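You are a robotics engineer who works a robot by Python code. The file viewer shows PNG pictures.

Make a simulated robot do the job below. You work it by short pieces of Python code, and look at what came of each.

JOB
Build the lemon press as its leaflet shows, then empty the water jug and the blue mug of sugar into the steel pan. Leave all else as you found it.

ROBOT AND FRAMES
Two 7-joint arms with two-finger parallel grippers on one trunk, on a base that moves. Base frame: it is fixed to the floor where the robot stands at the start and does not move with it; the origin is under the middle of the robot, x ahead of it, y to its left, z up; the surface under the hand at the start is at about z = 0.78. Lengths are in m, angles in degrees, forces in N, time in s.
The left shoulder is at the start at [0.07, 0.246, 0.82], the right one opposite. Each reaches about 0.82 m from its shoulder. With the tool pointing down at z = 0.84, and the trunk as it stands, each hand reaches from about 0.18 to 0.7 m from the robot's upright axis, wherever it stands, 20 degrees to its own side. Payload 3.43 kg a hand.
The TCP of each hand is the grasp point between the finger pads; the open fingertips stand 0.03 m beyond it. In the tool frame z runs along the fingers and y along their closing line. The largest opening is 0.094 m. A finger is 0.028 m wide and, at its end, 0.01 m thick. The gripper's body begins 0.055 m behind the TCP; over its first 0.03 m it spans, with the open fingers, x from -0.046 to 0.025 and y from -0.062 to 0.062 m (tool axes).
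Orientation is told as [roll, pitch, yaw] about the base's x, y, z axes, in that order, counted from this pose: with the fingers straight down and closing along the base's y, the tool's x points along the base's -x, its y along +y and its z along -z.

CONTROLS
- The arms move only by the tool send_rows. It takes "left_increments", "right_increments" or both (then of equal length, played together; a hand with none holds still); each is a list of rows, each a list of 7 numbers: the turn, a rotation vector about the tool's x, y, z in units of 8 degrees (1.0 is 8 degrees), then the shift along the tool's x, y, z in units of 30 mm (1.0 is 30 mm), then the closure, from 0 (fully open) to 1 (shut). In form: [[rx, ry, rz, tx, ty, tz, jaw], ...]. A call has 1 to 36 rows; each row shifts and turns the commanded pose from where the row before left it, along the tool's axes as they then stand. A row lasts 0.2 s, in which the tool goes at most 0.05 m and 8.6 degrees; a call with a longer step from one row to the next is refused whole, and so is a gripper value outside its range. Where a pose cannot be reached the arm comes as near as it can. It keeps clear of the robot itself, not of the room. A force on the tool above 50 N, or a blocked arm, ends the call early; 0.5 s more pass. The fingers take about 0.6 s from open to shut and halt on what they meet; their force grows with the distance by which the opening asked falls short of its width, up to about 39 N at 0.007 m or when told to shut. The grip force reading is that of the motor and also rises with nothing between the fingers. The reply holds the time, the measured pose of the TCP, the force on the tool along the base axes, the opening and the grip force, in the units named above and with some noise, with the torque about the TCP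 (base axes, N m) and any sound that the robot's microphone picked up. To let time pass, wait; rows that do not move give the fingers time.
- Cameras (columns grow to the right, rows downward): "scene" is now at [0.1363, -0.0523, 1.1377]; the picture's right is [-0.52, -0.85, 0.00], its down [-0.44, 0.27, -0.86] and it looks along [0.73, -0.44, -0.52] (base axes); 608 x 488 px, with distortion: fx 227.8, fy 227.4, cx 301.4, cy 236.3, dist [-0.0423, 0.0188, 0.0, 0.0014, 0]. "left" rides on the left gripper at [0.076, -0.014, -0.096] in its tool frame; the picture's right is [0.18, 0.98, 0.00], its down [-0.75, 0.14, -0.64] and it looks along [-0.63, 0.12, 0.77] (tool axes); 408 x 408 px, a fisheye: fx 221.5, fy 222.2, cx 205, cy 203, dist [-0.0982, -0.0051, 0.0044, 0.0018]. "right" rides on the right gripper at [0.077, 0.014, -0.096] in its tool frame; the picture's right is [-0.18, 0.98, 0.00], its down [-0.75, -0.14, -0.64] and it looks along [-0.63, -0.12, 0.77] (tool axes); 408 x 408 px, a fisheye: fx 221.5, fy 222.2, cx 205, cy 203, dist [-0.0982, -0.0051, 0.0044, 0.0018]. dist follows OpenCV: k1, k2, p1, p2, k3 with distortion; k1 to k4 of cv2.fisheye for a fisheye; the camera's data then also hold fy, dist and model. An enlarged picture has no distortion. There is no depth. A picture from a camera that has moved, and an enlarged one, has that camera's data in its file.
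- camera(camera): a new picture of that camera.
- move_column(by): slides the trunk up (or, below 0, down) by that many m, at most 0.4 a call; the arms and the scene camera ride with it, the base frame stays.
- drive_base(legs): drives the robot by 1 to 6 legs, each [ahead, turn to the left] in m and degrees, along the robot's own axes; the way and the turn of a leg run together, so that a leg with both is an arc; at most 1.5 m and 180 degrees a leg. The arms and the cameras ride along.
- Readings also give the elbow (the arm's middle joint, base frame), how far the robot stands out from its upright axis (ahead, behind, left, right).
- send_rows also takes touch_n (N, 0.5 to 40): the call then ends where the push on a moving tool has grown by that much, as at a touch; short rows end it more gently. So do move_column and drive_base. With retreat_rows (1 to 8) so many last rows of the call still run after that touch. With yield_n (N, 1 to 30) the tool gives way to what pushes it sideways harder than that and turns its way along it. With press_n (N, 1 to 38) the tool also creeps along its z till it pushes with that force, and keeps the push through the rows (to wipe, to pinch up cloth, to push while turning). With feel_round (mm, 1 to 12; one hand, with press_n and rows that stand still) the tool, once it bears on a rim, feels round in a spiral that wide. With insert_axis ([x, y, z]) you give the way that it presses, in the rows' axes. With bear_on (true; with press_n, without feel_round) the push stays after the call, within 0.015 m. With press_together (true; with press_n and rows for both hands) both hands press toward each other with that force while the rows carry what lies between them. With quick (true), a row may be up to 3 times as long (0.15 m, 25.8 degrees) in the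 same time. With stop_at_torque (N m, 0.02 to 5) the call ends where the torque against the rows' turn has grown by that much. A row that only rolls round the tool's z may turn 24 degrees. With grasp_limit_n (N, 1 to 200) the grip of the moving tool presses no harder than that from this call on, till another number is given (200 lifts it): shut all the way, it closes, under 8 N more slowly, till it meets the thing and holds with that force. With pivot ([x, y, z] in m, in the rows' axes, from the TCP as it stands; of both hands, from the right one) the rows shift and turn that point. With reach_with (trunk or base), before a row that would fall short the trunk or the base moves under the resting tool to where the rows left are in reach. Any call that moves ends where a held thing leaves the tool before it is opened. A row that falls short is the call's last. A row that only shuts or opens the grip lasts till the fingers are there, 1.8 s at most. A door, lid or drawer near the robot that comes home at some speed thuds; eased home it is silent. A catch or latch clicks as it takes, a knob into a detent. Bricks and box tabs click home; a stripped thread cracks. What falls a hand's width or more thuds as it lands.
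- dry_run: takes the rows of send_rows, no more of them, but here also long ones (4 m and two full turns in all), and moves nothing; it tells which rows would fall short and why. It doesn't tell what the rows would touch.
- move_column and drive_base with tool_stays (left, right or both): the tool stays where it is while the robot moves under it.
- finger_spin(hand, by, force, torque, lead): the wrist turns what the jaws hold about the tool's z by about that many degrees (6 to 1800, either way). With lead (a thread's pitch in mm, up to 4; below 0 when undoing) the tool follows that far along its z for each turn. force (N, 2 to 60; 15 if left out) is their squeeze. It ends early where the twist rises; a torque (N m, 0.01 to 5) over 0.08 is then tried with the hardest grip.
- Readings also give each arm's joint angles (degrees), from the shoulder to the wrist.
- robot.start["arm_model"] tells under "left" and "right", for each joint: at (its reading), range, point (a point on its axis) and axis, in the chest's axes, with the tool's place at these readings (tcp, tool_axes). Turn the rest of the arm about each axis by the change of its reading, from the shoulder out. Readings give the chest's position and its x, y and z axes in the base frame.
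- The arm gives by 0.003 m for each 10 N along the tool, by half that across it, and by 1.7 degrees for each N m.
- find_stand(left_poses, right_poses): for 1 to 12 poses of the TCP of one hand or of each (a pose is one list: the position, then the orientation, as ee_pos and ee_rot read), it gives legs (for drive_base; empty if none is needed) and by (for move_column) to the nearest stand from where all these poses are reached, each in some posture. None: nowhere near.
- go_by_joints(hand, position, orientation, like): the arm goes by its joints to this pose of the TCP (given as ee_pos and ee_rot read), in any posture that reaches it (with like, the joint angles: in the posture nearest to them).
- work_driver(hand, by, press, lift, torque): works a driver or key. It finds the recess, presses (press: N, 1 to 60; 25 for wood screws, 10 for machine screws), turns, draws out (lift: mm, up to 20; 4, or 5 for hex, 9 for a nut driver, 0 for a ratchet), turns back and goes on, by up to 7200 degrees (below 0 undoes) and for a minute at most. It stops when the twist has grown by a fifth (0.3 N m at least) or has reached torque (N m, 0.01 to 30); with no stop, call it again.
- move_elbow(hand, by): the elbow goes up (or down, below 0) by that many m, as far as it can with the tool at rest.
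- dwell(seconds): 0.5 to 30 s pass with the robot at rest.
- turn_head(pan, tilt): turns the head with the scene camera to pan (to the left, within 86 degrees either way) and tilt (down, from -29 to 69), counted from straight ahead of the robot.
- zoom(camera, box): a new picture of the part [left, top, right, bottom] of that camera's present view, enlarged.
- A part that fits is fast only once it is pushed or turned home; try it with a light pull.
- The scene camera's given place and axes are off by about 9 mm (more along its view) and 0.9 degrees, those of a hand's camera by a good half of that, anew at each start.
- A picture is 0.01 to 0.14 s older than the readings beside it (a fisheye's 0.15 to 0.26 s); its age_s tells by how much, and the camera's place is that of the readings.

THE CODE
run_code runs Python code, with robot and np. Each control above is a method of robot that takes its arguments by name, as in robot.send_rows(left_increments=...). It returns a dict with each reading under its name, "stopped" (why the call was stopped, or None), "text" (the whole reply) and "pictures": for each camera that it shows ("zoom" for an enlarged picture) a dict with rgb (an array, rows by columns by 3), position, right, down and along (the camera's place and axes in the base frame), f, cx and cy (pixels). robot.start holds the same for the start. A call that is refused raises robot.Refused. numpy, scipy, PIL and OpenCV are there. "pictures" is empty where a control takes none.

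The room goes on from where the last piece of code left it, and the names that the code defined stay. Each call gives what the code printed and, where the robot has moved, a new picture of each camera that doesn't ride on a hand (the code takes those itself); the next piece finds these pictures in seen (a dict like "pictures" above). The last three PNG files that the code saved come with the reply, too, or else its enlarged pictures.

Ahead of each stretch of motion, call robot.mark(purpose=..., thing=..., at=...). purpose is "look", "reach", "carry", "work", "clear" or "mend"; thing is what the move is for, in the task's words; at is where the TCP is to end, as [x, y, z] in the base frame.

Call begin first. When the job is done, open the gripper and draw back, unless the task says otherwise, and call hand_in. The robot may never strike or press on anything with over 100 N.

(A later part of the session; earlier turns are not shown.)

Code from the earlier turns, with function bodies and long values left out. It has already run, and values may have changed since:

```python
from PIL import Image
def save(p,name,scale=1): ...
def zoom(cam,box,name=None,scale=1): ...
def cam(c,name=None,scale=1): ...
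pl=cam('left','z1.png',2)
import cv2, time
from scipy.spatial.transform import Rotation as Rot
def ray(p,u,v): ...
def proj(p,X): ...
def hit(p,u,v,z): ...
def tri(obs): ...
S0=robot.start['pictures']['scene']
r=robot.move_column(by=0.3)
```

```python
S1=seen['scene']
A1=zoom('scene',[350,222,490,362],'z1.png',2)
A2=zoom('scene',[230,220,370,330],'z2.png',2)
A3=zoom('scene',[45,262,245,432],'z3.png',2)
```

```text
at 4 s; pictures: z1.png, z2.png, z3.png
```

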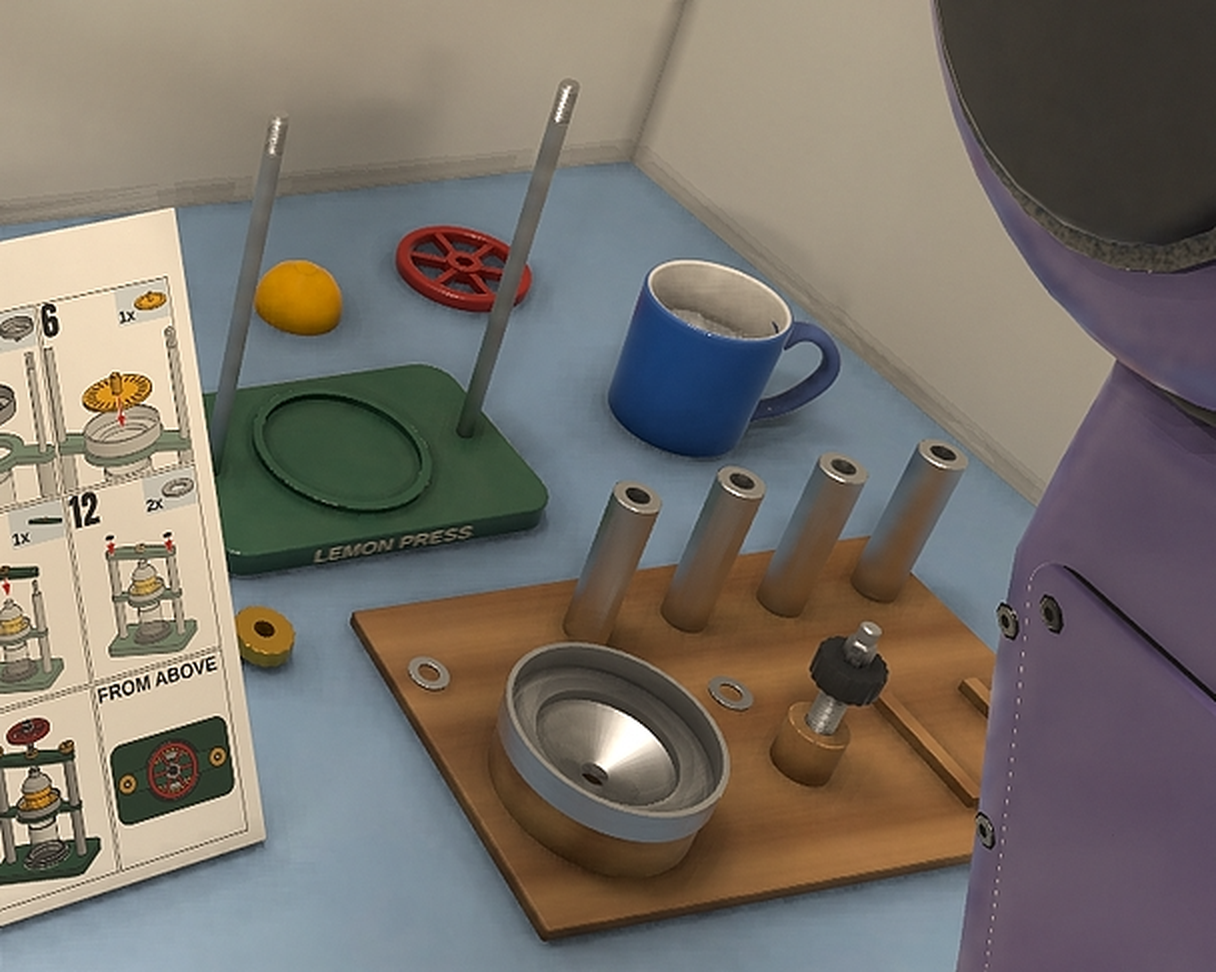

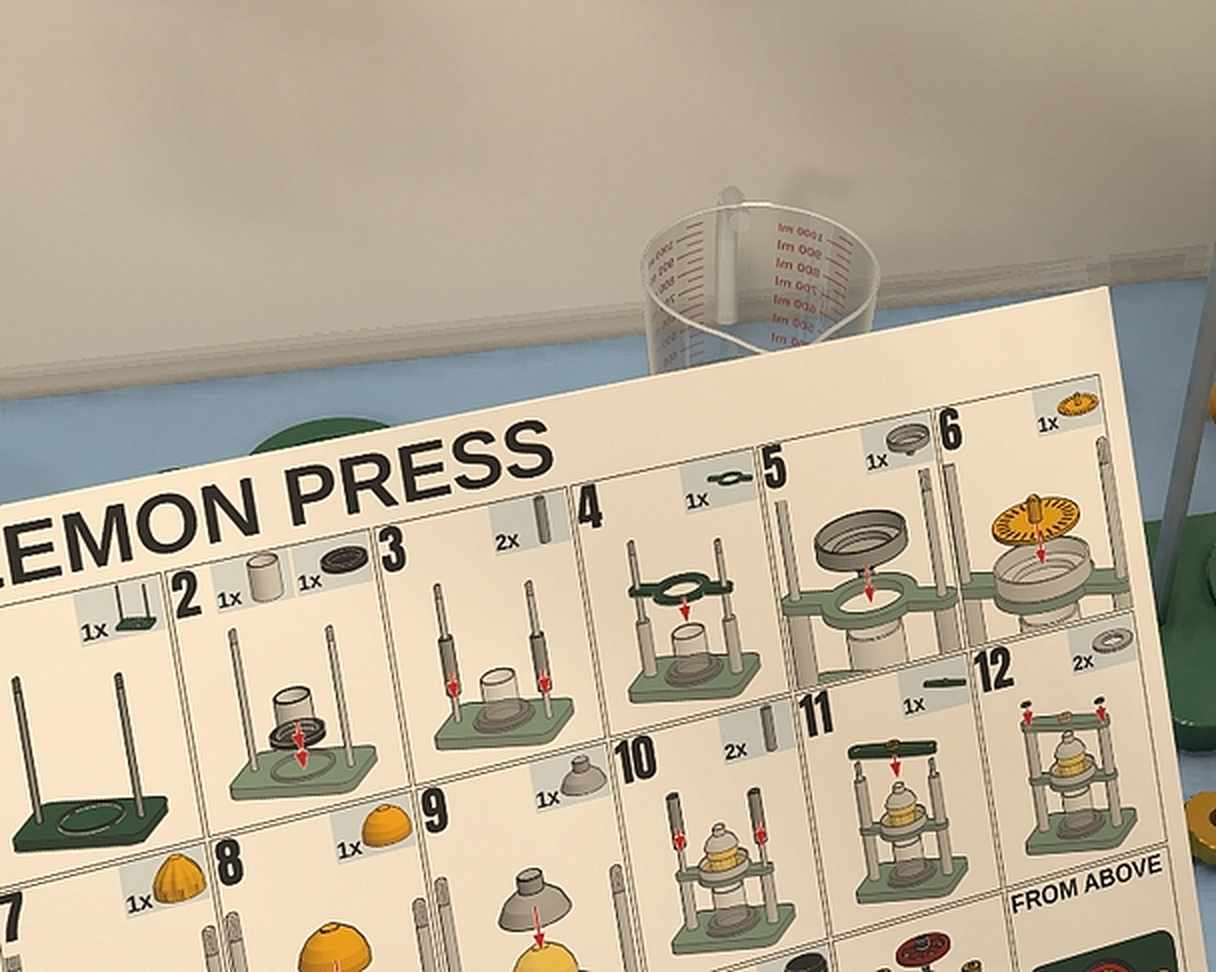

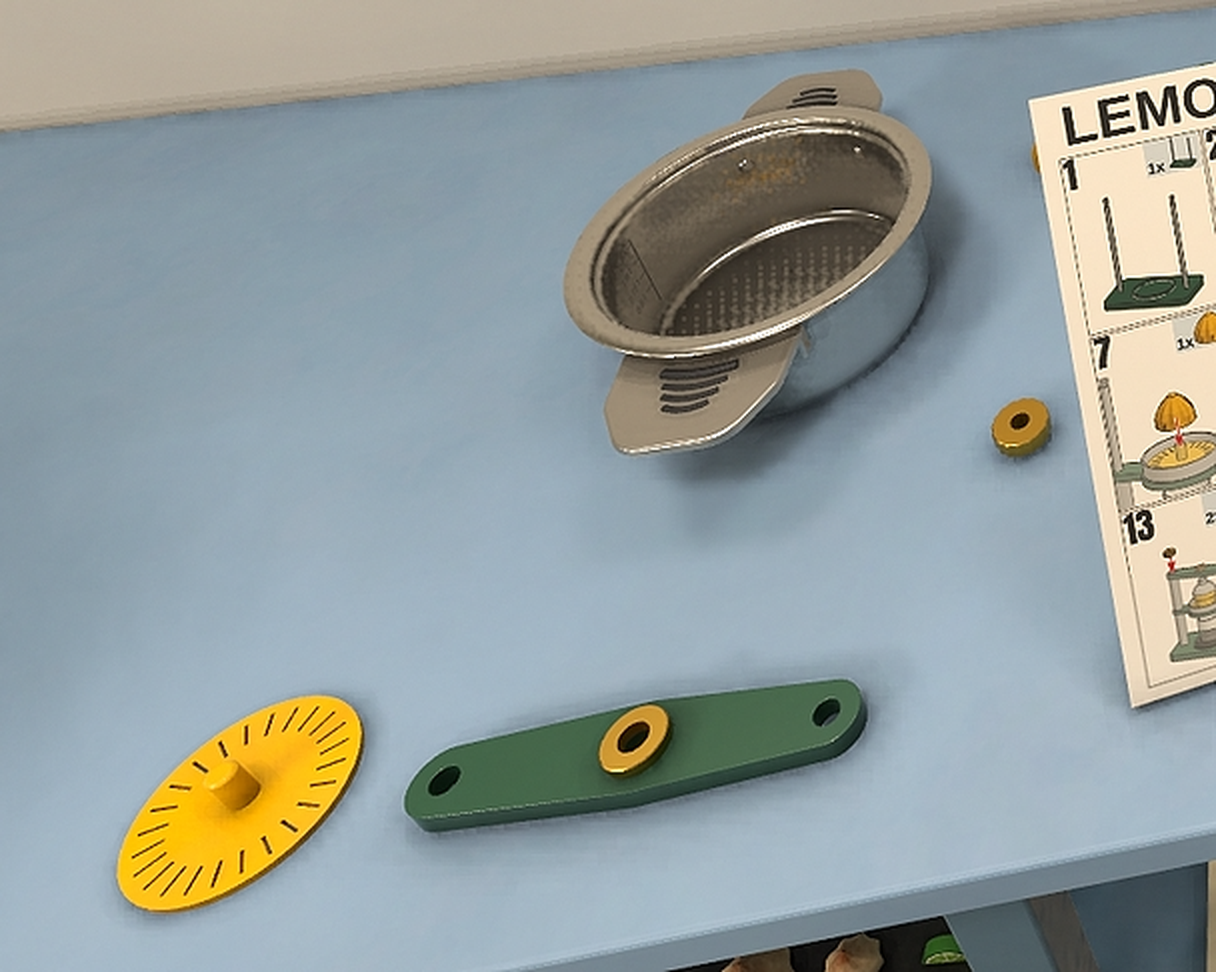

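```python
L1=cam('left','z1.png',2); R1=cam('right','z2.png',2)
R1z=zoom('right',[20,90,250,270],'z3.png',2)
```

```text
at 4 s; pictures: z1.png, z2.png, z3.png
```

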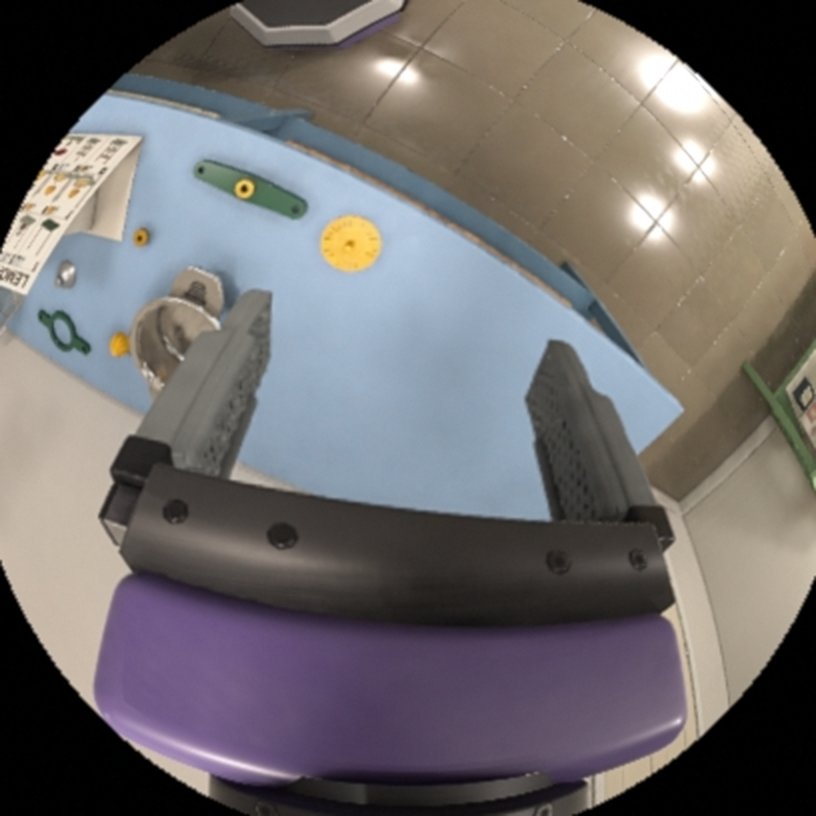

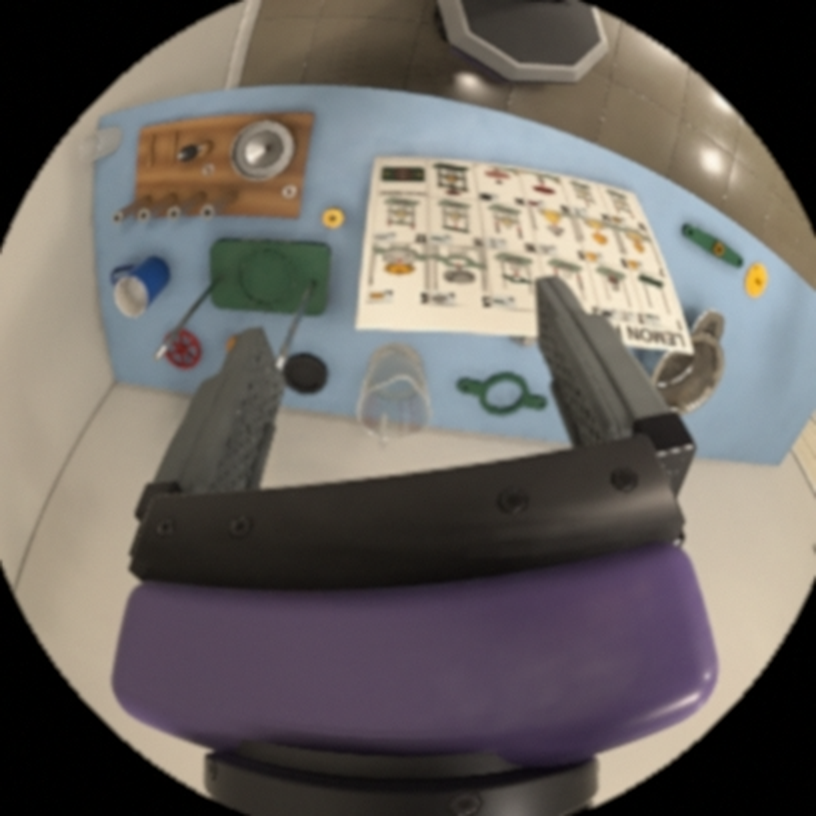

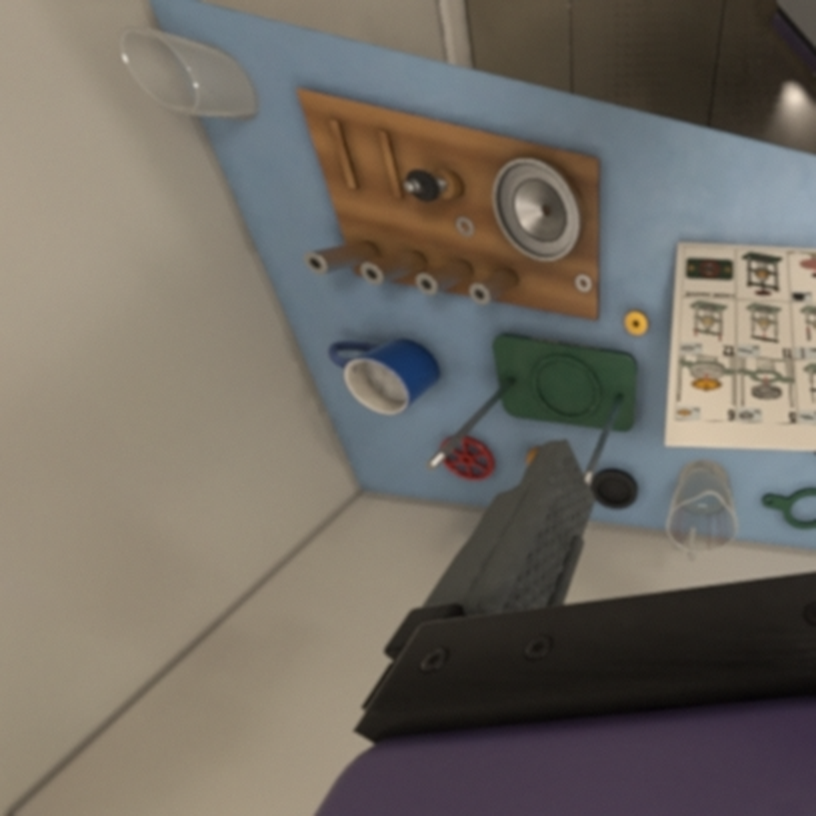

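```python
def projN(p,X):
    d=X-p['position']
    x,y,z=d@p['right'],d@p['down'],d@p['along']
    f=p['f']; fy=p.get('fy',f); m=p.get('model')
    if m is None:
        zz=np.where(z>1e-3,z,1e-3); return p['cx']+f*x/zz,p['cy']+fy*y/zz
    k=p['dist']
    if m=='fisheye':
        r=np.maximum(np.hypot(x,y),1e-12); th=np.arctan2(r,z); t2=th*th
        td=th*(1+k[0]*t2+k[1]*t2**2+k[2]*t2**3+k[3]*t2**4)
        return p['cx']+f*td*x/r,p['cy']+fy*td*y/r
    z=np.where(z>1e-3,z,1e-3)
    x=x/z;y=y/z;r2=x*x+y*y; s=1+k[0]*r2+k[1]*r2*r2+k[4]*r2**3
    xd=x*s+2*k[2]*x*y+k[3]*(r2+2*x*x); yd=y*s+k[2]*(r2+2*y*y)+2*k[3]*x*y
    return p['cx']+f*xd,p['cy']+fy*yd
from PIL import ImageDraw
def ortho(p,z,xr,yr,res,name=None,grid=0.1,marks=()):
    # up = +x, left = +y
    xs=np.arange(xr[1],xr[0],-res); ys=np.arange(yr[1],yr[0],-res)
    X=np.stack([np.repeat(xs[:,None],len(ys),1),np.repeat(ys[None],len(xs),0),np.full((len(xs),len(ys)),z)],-1)
    u,v=projN(p,X)
    im=cv2.remap(p['rgb'],u.astype(np.float32),v.astype(np.float32),cv2.INTER_CUBIC)
    I=Image.fromarray(im)
    if grid:
        d=ImageDraw.Draw(I,'RGBA')
        for x in np.arange(np.ceil(xr[0]/grid)*grid,xr[1],grid):
            r_=(xr[1]-x)/res; d.line([(0,r_),(I.width,r_)],fill=(255,0,0,70)); d.text((2,r_),'%.3f'%x,fill=(255,0,0,255))
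        for y in np.arange(np.ceil(yr[0]/grid)*grid,yr[1],grid):
            c=(yr[1]-y)/res; d.line([(c,0),(c,I.height)],fill=(255,0,0,70)); d.text((c+2,2),'%.3f'%y,fill=(255,0,0,255))
    if name: I.save(name)
    return I
# triangulate a few
Z0=None
print(tri([(S0,216,311),(S1,236.5,386)]))
print(tri([(S0,390,271),(S1,371,344)]))
print(tri([(S0,195,265),(S1,216.5,337.5),(L1,141/2,237/2)]))
print(tri([(S0,97,314),(S1,150,391),(L1,244/2,188/2)]))
ortho(R1,0.78,(0.0,1.2),(-1.3,0.3),0.00125,'z1.png')
ortho(L1,0.78,(0.2,1.4),(-0.6,1.0),0.00125,'z2.png')
ortho(S1,0.78,(0.0,1.2),(-1.3,0.3),0.00125,'z3.png')
```

```text
(array([ 0.4932, -0.064 ,  0.771 ]), array([0.0023, 0.0023]))
(array([ 0.3939, -0.4666,  0.7728]), array([0.0008, 0.0008]))
(array([ 0.6672, -0.0538,  0.7757]), array([0.0021, 0.002 , 0.0009]))
(array([0.5873, 0.1382, 0.7865]), array([0.0026, 0.0019, 0.0037]))
at 4 s; pictures: z1.png, z2.png, z3.png
```

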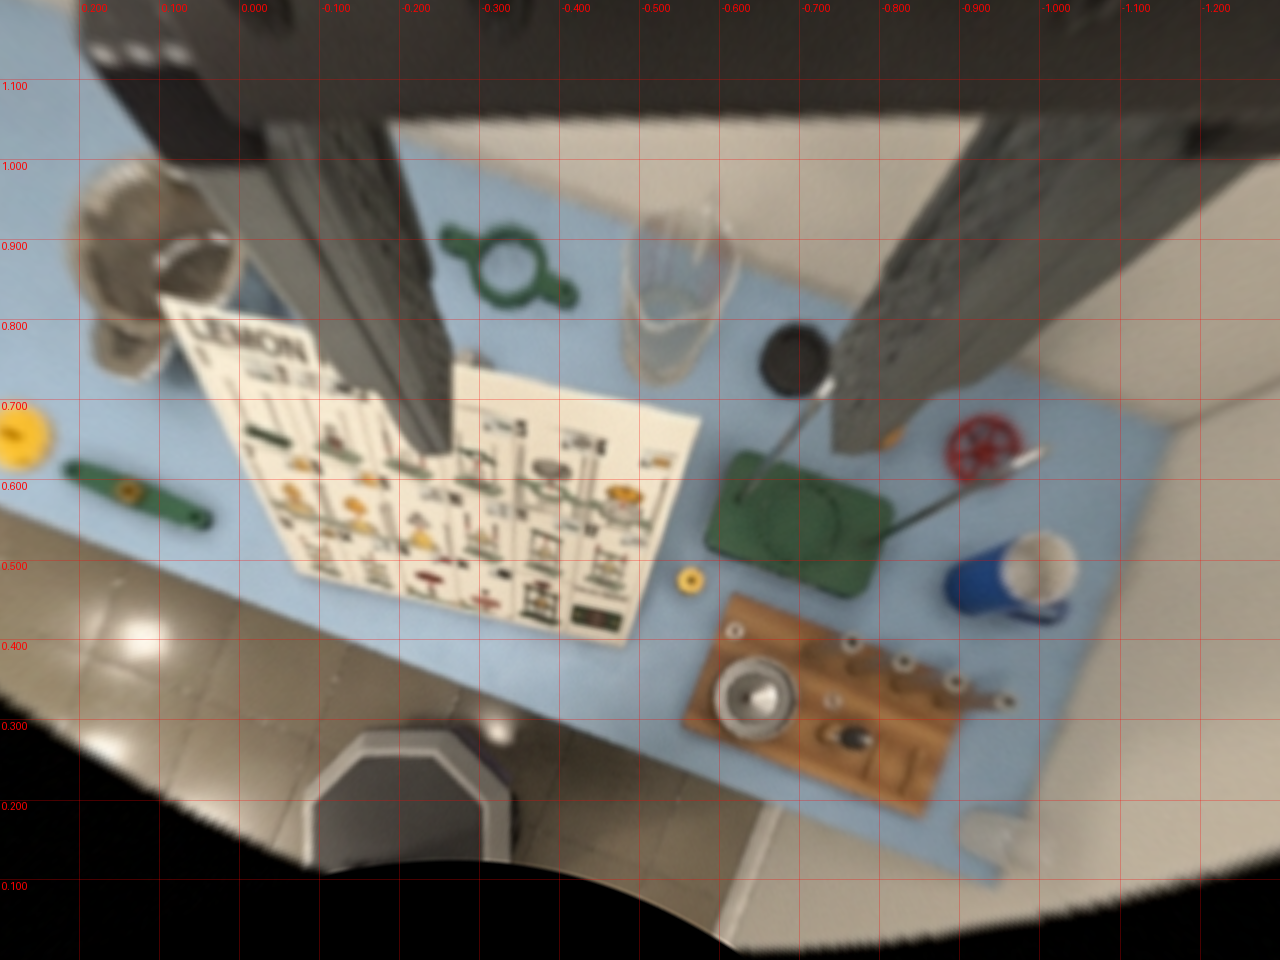

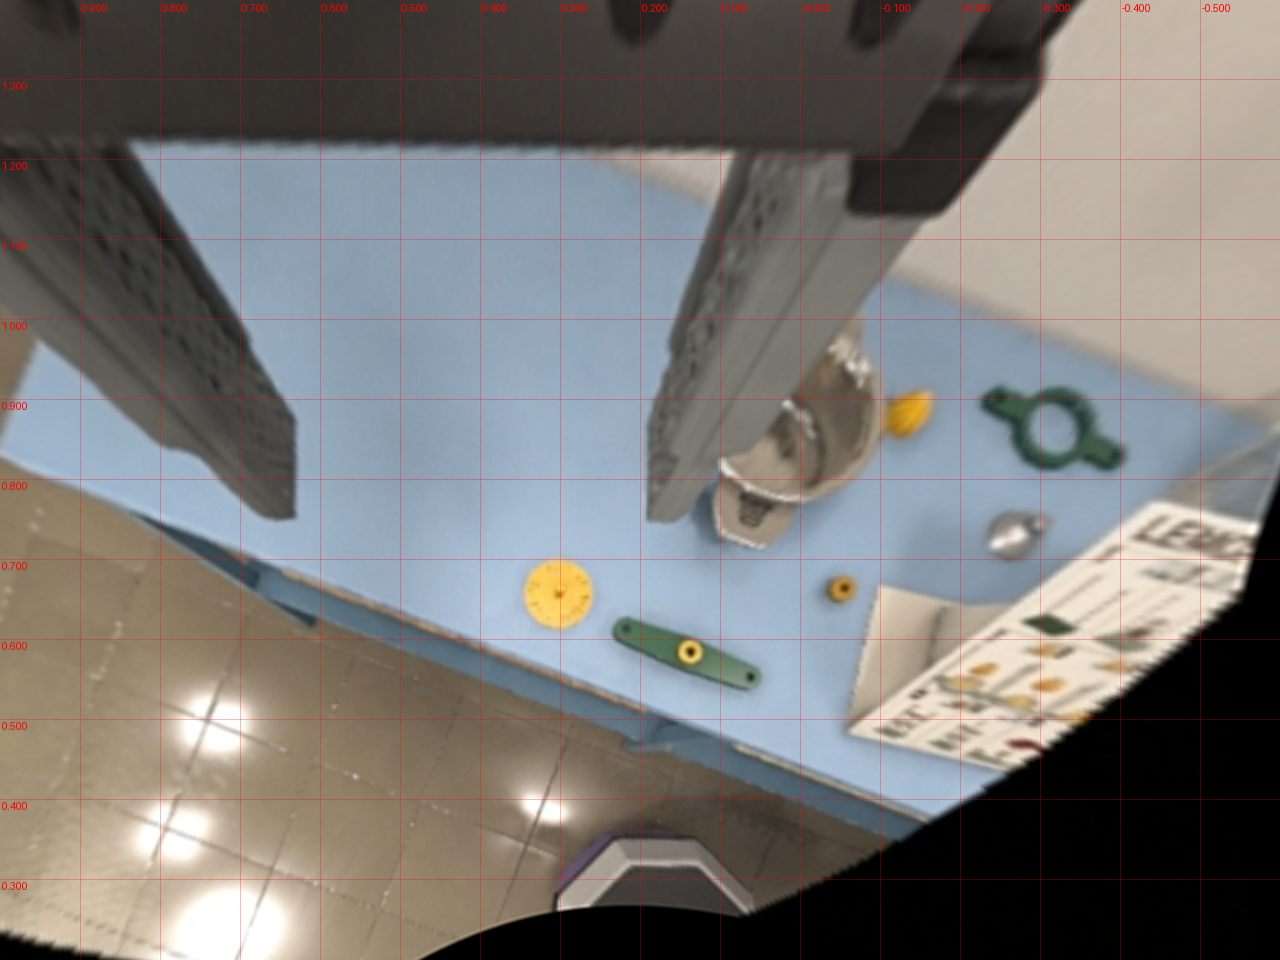

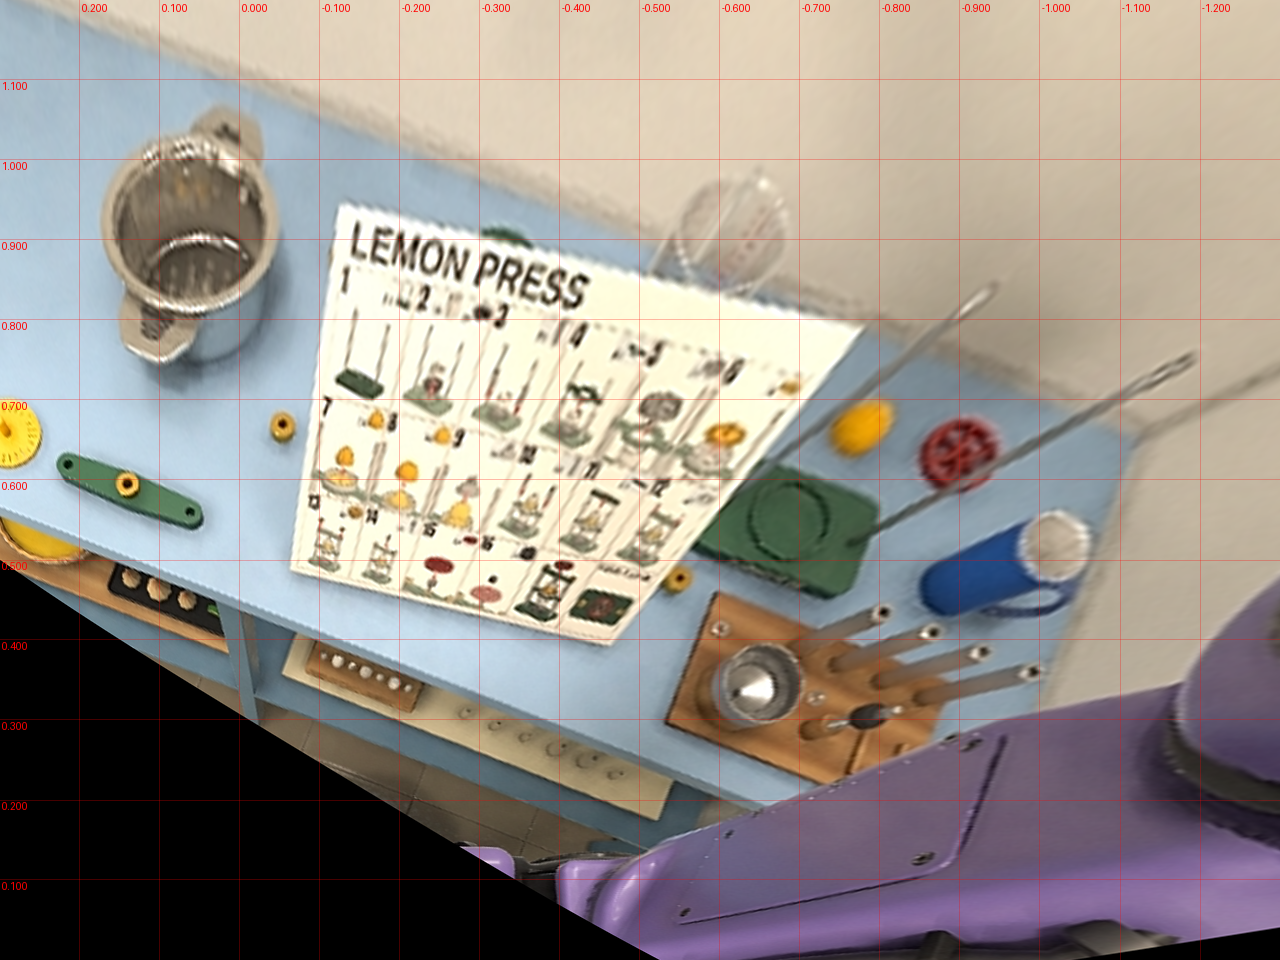

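```python
a=zoom('left',[0,60,130,220],'z1.png',2)
a=zoom('right',[110,140,290,250],'z2.png',2)
a=zoom('scene',[240,365,460,450],'z3.png',2)
```

```text
at 4 s; pictures: z1.png, z2.png, z3.png
```

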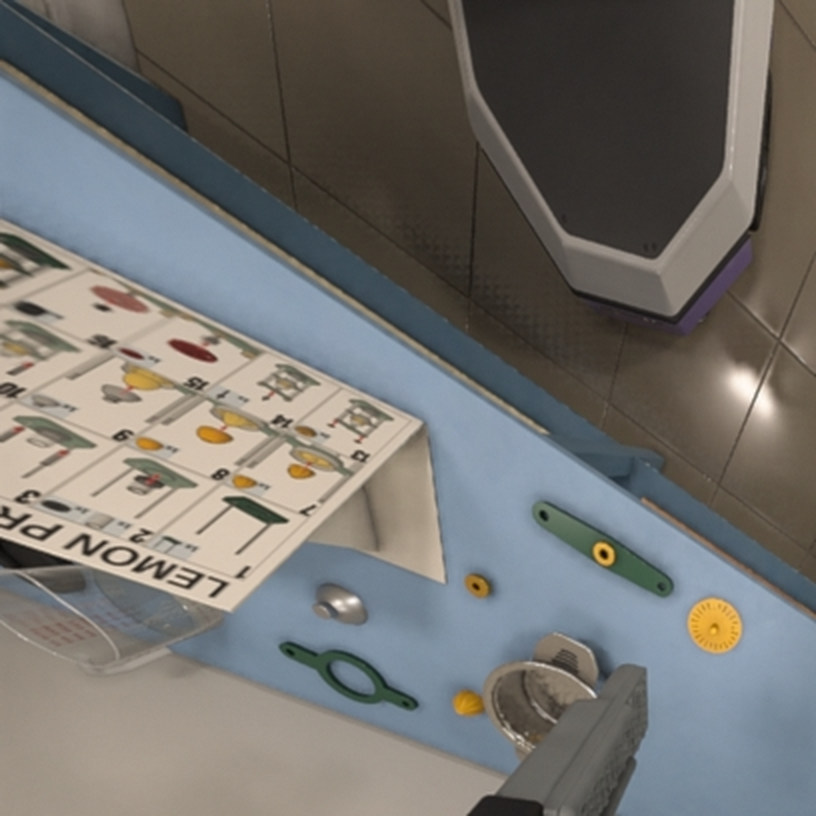

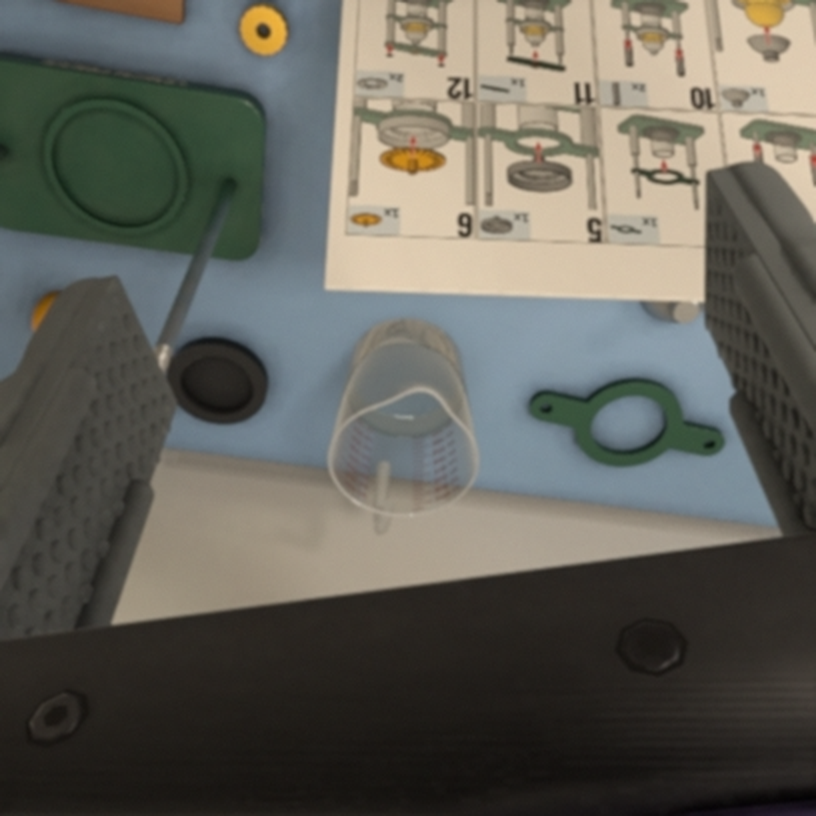

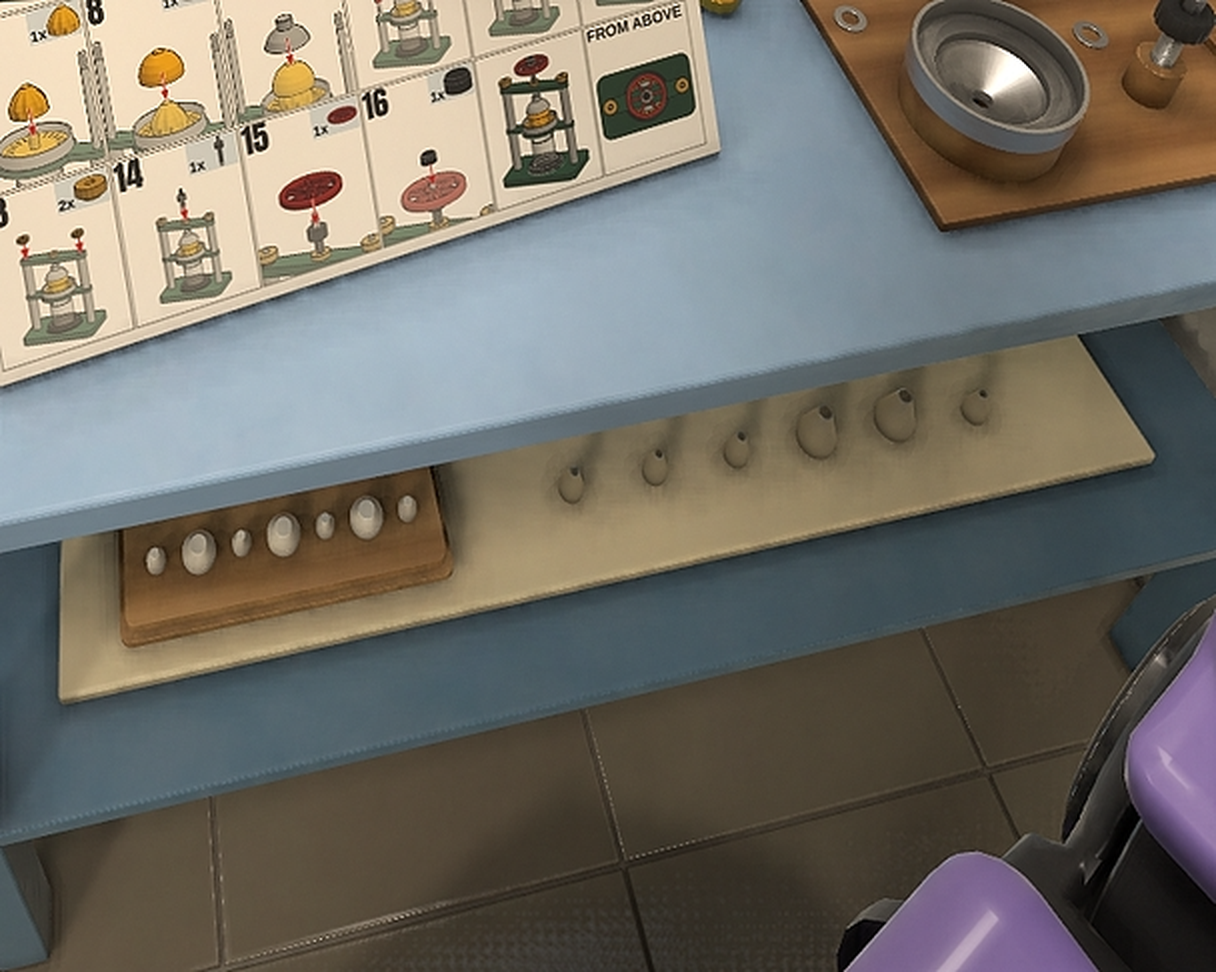

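```python
robot.mark(purpose='look',thing='the left end of the table',at=[0.528,0.364,1.268])
r=robot.turn_head(pan=15,tilt=45)
S2=cam('scene','z1.png',2)
```

```text
at 6 s; pictures: scene, z1.png
```

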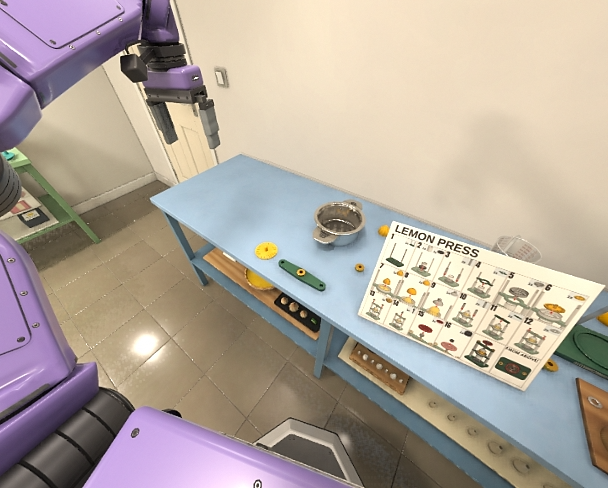

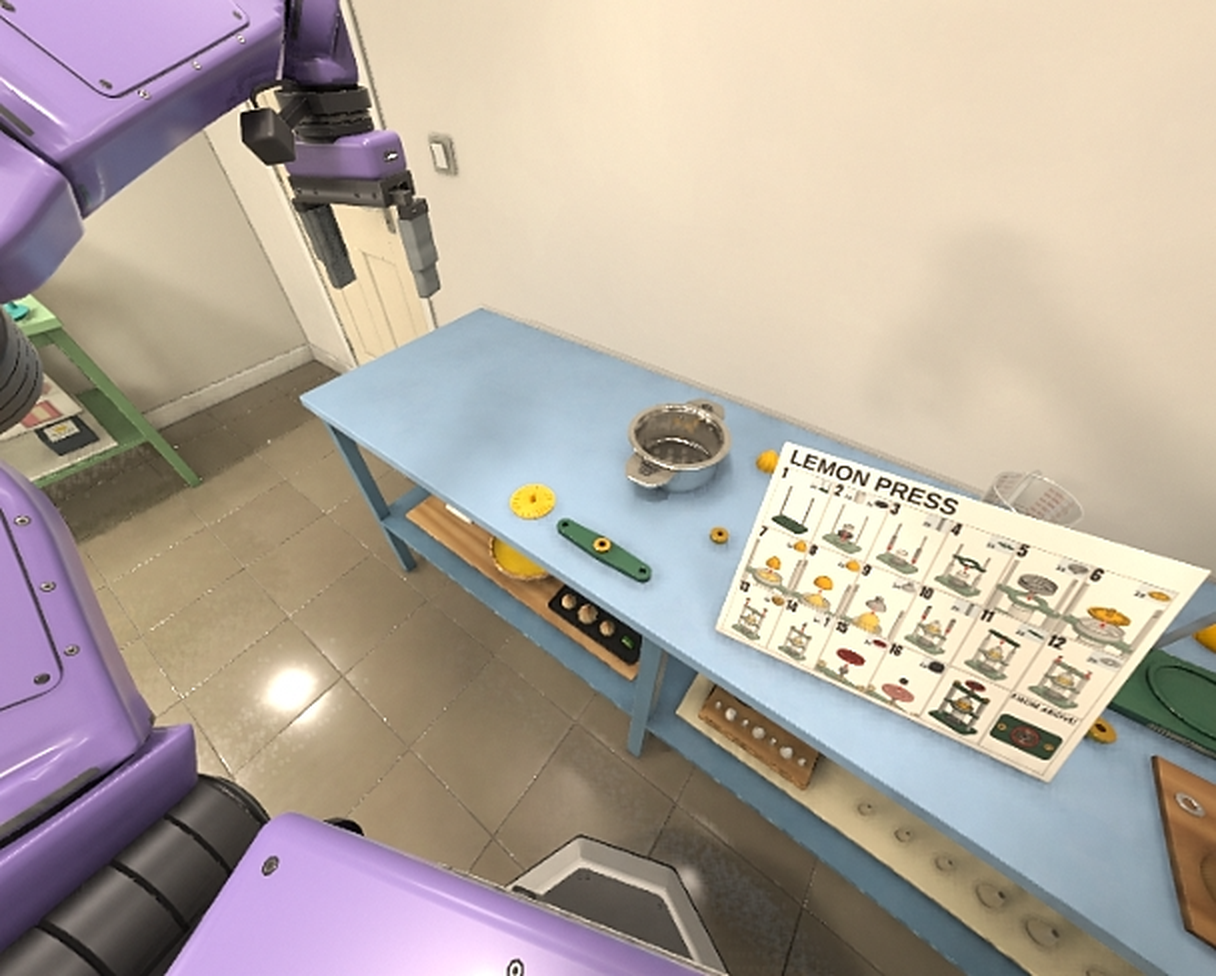

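```python
G2=zoom('scene',[110,20,260,160],'z1.png',2)
P2=zoom('scene',[300,185,400,280],'z2.png',2)
def P(p,u,v,s=2): return (p,(u+0.5)/s-0.5,(v+0.5)/s-0.5)
def H(p,u,v,z,s=2): return hit(*P(p,u,v,s),z)
for z in (0.775,):
    print('rodR foot',H(A1,466,433,z+0.018),'rodL foot',H(A1,215,470,z+0.018))
    print('ring',[H(A1,*q,z+0.022) for q in [(253,430),(431,470),(325,392),(362,511)]])
    for q in [(590,622),(686,612),(780,597),(873,582)]: print('sleeve foot',H(A1,*q,z+0.006))
    print('tray',[H(A1,*q,z+0.006) for q in [(352,612),(545,932),(868,537)]])
    print('washers',H(A1,428,673,z+0.007),H(A1,731,692,z+0.007))
print(tri([P(A1,567,82),(S0,370+ (614/2)/ (608/170*0.8)*0,0)][:1]+[P(R1z,433,464)]))
print(tri([P(A1,279,117),P(R1z,588,482)]))
for a,b in zip([(636,497),(741,482),(843,467),(942,454)],[(480,293),(427,283),(372,271),(318,262)]):
    print(tri([P(A1,*a),P(R1z,*b)]))
print(tri([P(A1,428,673),P(R1z,584,283)]),tri([P(A1,731,692),P(R1z,465,226)]),tri([P(A1,266,629),P(R1z,636,323)]))
```

```text
rodR foot [ 0.5108 -0.7488  0.793 ] rodL foot [ 0.5658 -0.5998  0.793 ]
ring [array([ 0.5754, -0.6391,  0.797 ]), array([ 0.499, -0.702,  0.797]), array([ 0.5765, -0.7009,  0.797 ]), array([ 0.4977, -0.6435,  0.797 ])]
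sleeve foot [ 0.3905 -0.6989  0.781 ]
sleeve foot [ 0.3682 -0.7482  0.781 ]
sleeve foot [ 0.3481 -0.8006  0.781 ]
sleeve foot [ 0.3278 -0.8537  0.781 ]
tray [array([ 0.46  , -0.5971,  0.781 ]), array([ 0.2966, -0.5329,  0.781 ]), array([ 0.3467, -0.8843,  0.781 ])]
washers [ 0.4128 -0.599   0.782 ] [ 0.3263 -0.7193  0.782 ]
(array([ 0.5309, -0.7882,  1.0114]), array([0.0038, 0.0038]))
(array([ 0.5828, -0.6188,  1.0169]), array([0.0008, 0.0008]))
(array([ 0.3944, -0.7189,  0.8563]), array([0.0051, 0.0051]))
(array([ 0.3728, -0.7756,  0.8563]), array([0.0054, 0.0054]))
(array([ 0.3498, -0.8287,  0.8594]), array([0.0064, 0.0064]))
(array([ 0.3295, -0.8863,  0.8569]), array([0.0059, 0.0059]))
(array([ 0.4197, -0.621 ,  0.7578]), array([0.0037, 0.0037])) (array([ 0.3292, -0.7479,  0.7577]), array([0.0054, 0.0054])) (array([ 0.4822, -0.5642,  0.7636]), array([0.0027, 0.0027]))
at 6 s; pictures: z1.png, z2.png
```

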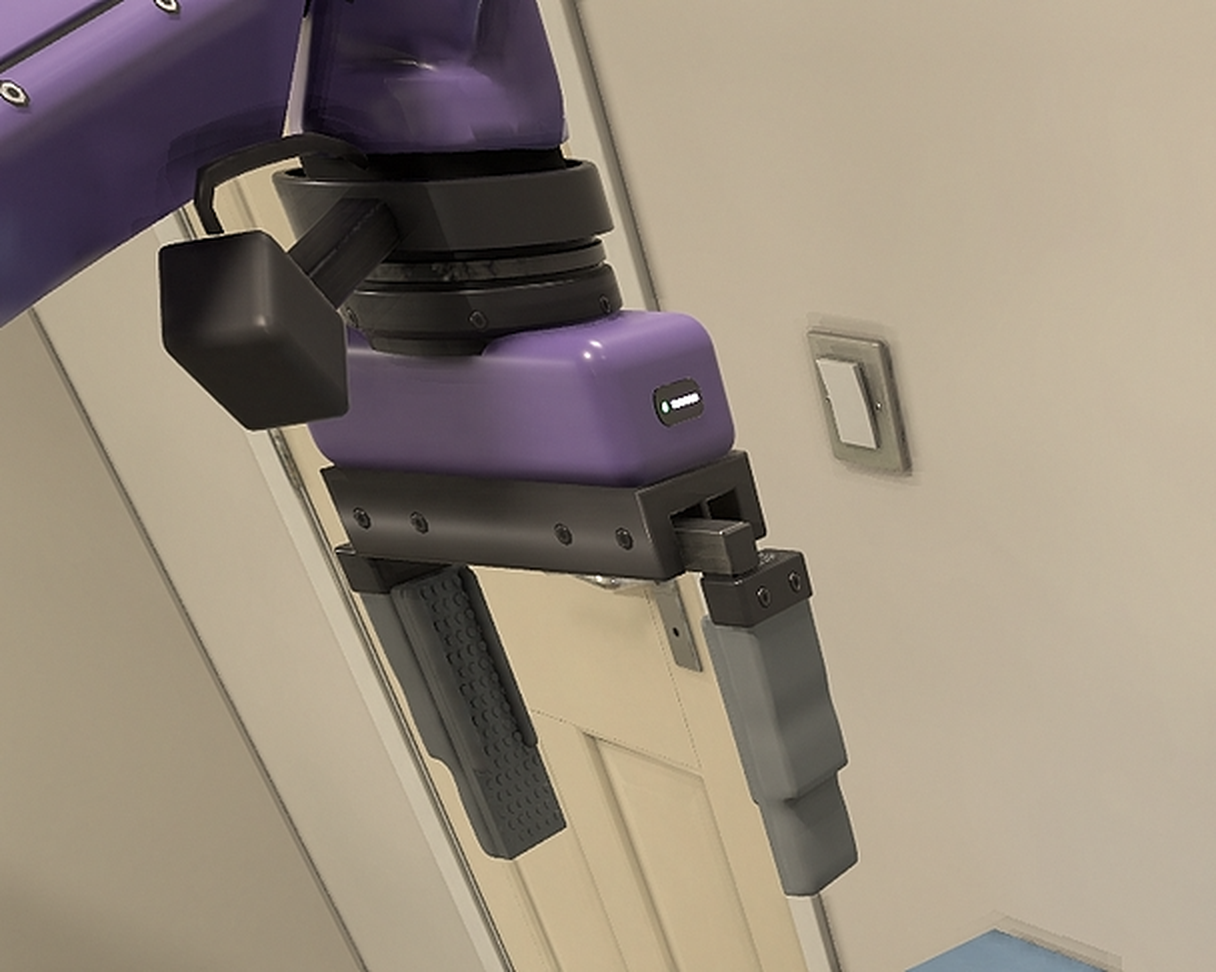

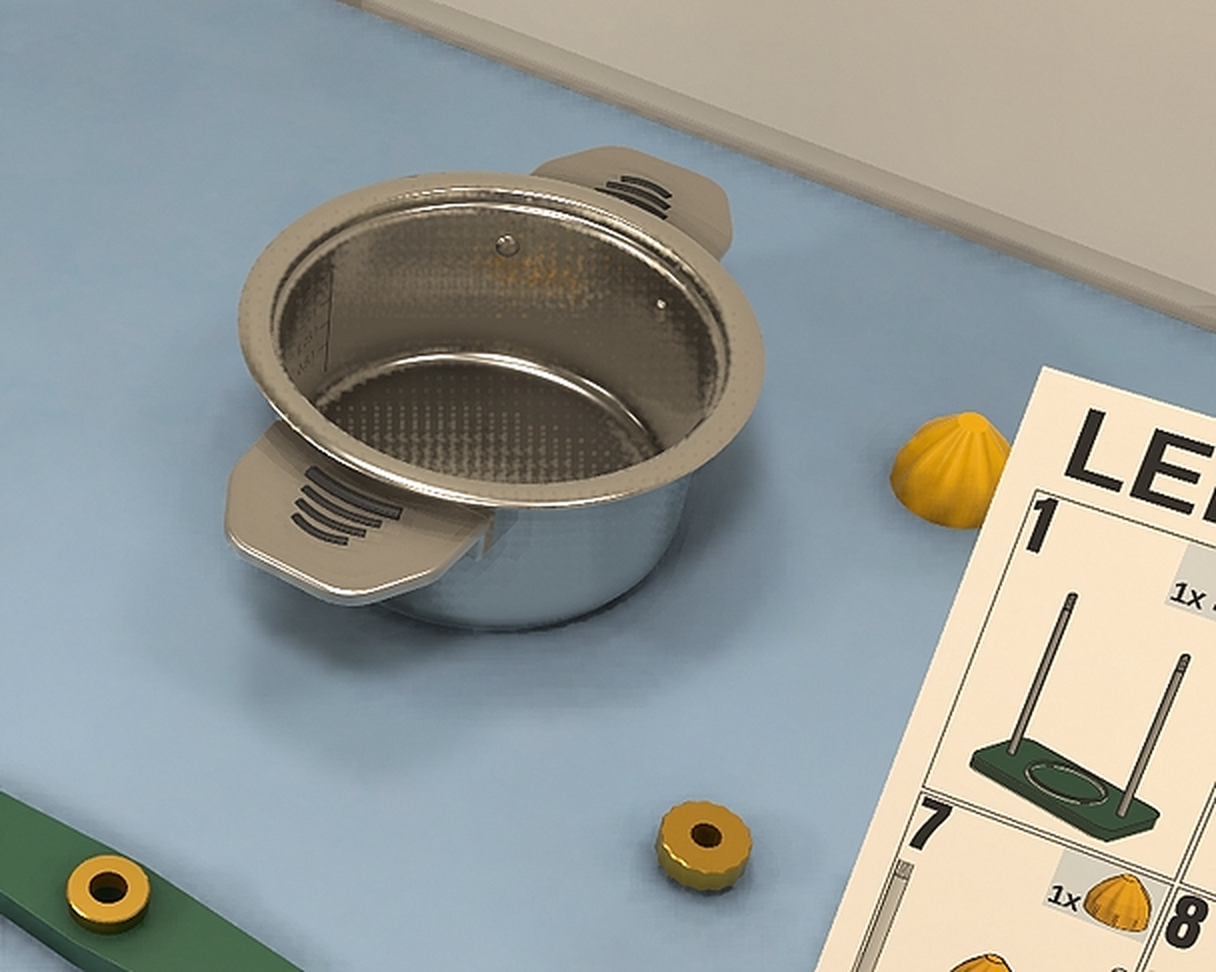

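```python
th=np.radians(-21.0); U=np.array([np.cos(th),np.sin(th),0]); V=np.array([-np.sin(th),np.cos(th),0]); Zv=np.array([0,0,1.])
M=np.stack([U,V,Zv],1)
def uv(X): return np.array(X)@M
def xy(u,v,z): return M@np.array([u,v,z])
def t(*o):
    X,r=tri(o); return 'xyz %s uvz %s res %s'%(X.round(3),uv(X).round(3),r)
print('base fl',t(P(R1,574,79),P(L1,343,44),P(S2,580,838)))
print('base fr',t(P(R1,497,78),P(L1,273,44),P(S2,672,868)))
print('leg foot',uv(H(S2,634,756,0)),uv(hit(S0,234,469,0)),'left leg',uv(H(S2,408,571,0)))
print('leaf TL',t((S0,190.5,166),(S1,219,279.5),P(S2,785,443),P(R1,692,353)))
print('leaf TR',t((S1,358.5,252.5),P(S2,1209,570),P(R1,357,328)))
print('leaf BR',t((S0,390,271),(S1,371,344),P(S2,1049,780),P(R1,375,157)))
print('leaf BL',t((S0,216,311),(S1,236.5,386),P(S2,716,630),P(L1,141,136)))
print('mat corner',t((S0,241,405),(S1,251,441),P(S2,676,712)))
for i in range(4):
    r=robot.camera(camera='right'); print(r['pictures']['right']['position'],r['pictures']['right']['along'],r.get('right_ee_pos'),list(r.keys()))
print(robot.dry_run(right_increments=[[0,0,0,0,0,0,0]])['text'])
```

```text
base fl xyz [0.24  0.114 0.105] uvz [0.184 0.192 0.105] res [0.0074 0.0062 0.0109]
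base fr xyz [ 0.238 -0.115  0.049] uvz [ 0.264 -0.022  0.049] res [0.0133 0.0152 0.0214]
leg foot [0.4291 0.1927 0.    ] [0.4359 0.1965 0.    ] left leg [0.4392 1.1828 0.    ]
leaf TL xyz [ 0.638 -0.097  1.025] uvz [0.63  0.138 1.025] res [0.0026 0.0047 0.0077 0.0024]
leaf TR xyz [ 0.55  -0.516  1.014] uvz [ 0.699 -0.285  1.014] res [0.002  0.0018 0.0005]
leaf BR xyz [ 0.397 -0.477  0.76 ] uvz [ 0.542 -0.303  0.76 ] res [0.0049 0.0018 0.0037 0.0056]
leaf BL xyz [ 0.484 -0.062  0.78 ] uvz [0.474 0.116 0.78 ] res [0.0044 0.0046 0.0063 0.0006]
mat corner xyz [ 0.513 -0.053  0.313] uvz [0.498 0.134 0.313] res [0.0057 0.0028 0.0078]
[ 0.3272 -0.4146  1.4312] [ 0.6321 -0.118  -0.7659] None ['stopped', 'text', 'taken', 'pictures']
[ 0.3272 -0.4146  1.4312] [ 0.6321 -0.118  -0.7659] None ['stopped', 'text', 'taken', 'pictures']
[ 0.3272 -0.4146  1.4312] [ 0.6321 -0.118  -0.7659] None ['stopped', 'text', 'taken', 'pictures']
[ 0.3272 -0.4146  1.4312] [ 0.6321 -0.118  -0.7659] None ['stopped', 'text', 'taken', 'pictures']
every row is in reach
at 6 s; pictures: scene
```

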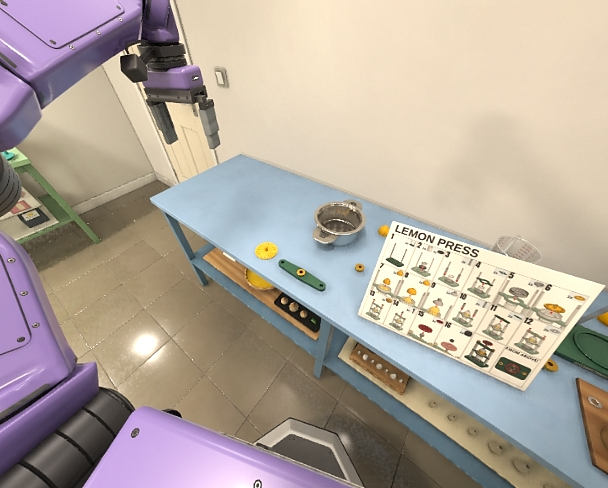

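```python
AM=robot.start['arm_model']
from scipy.optimize import least_squares
def rotm(a,t):
    a=a/np.linalg.norm(a); K=np.array([[0,-a[2],a[1]],[a[2],0,-a[0]],[-a[1],a[0],0]]); return np.eye(3)+np.sin(t)*K+(1-np.cos(t))*K@K
def fk(h,q):
    m=AM[h]; R=np.eye(3); tt=np.zeros(3); pts=[]; axs=[]
    for i in range(7):
        p=np.array(m['point'][i]); a=np.array(m['axis'][i])
        pts.append(R@p+tt); axs.append(R@a)
        Ri=rotm(a,np.radians(q[i]-m['at'][i])); tt=R@(p-Ri@p)+tt; R=R@Ri
    return R@np.array(m['tcp'])+tt, R@np.array(m['tool_axes']).T, np.array(pts), np.array(axs)
R0=np.diag([-1.,1,-1])
def R_from_rpy(rpy): return Rot.from_euler('xyz',rpy,degrees=True).as_matrix()@R0
def rpy_from_R(R): return Rot.from_matrix(R@R0.T).as_euler('xyz',degrees=True)
print(fk('right',[169.5,-2.8,-38.7,66.6,60.0,-135.8,15.6])[:2])
print(fk('right',[0,0,0,0,0,0,0]))
print(S0['position'],S1['position'],S2['position'],S2['along'])
def ik(h,p,R,q0,elbow=None,w=0.05):
    lo=np.array(AM[h]['range'])[:,0]; hi=np.array(AM[h]['range'])[:,1]
    q=np.clip(np.array(q0,float),lo,hi)
    for it in range(80):
        P_,R_,pts,axs=fk(h,q)
        e=np.r_[p-P_,0.2*Rot.from_matrix(R@R_.T).as_rotvec()]
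        J=np.vstack([np.cross(axs,P_-pts).T,0.2*axs.T])
        Ji=J.T@np.linalg.inv(J@J.T+1e-5*np.eye(6))
        dq=Ji@e
        if elbow is not None:
            Je=np.cross(axs,pts[3]-pts).T; Je[:,3:]=0
            N=np.eye(7)-Ji@J
            dq+=N@(Je.T@(elbow-pts[3]))*4*(it<60)
        n=np.abs(dq).max()
        if n>0.3: dq*=0.3/n
        q=np.clip(q+np.degrees(dq),lo,hi)
        if n<1e-5: break
    P_,R_,pts,axs=fk(h,q)
    return q,np.linalg.norm(p-P_)+0.2*np.linalg.norm(Rot.from_matrix(R@R_.T).as_rotvec())
def Rz(d): return Rot.from_euler('z',d,degrees=True).as_matrix()
def toolR(az,tilt=0,frame=True):
    # az: direction (deg from u, to the left) in which the hand faces (camera on the opposite side); tilt: fingers lean toward az
    R=Rz(az)@Rot.from_euler('y',-tilt,degrees=True).as_matrix()@R0
    return M@R if frame else R
print(toolR(0,45,False))
```

```text
(array([ 0.4027, -0.4272,  0.2152]), array([[-1.    , -0.0002, -0.0004],
       [-0.0002,  1.    , -0.0002],
       [ 0.0004, -0.0002, -1.    ]]))
(array([ 0.0699, -0.2463, -0.8139]), array([[-1.    ,  0.    ,  0.0001],
       [ 0.    ,  1.    ,  0.    ],
       [-0.0001,  0.    , -1.    ]]), array([[ 0.0699, -0.1771,  0.0001],
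       [ 0.0699, -0.2463,  0.0001],
       [ 0.07  , -0.2463, -0.0867],
       [ 0.0403, -0.2463, -0.2894],
       [ 0.07  , -0.2462, -0.3965],
       [ 0.07  , -0.2463, -0.6239],
       [ 0.07  , -0.2463, -0.6789]]), array([[ 0.    , -1.    ,  0.    ],
       [-1.    ,  0.    , -0.0001],
       [ 0.0001,  0.    , -1.    ],
       [ 0.0001,  1.    ,  0.0001],
       [ 0.0001, -0.    , -1.    ],
       [-0.    , -0.866 , -0.5002],
       [ 0.0001,  0.    , -1.    ]]))
[ 0.1363 -0.0523  1.1377] [ 0.1365 -0.0526  1.4375] [0.1375 0.0234 1.4145] [ 0.6838  0.1826 -0.7065]
[[-0.7071  0.      0.7071]
 [ 0.      1.      0.    ]
 [-0.7071  0.     -0.7071]]
at 6 s; pictures: none, as the robot has not moved
```

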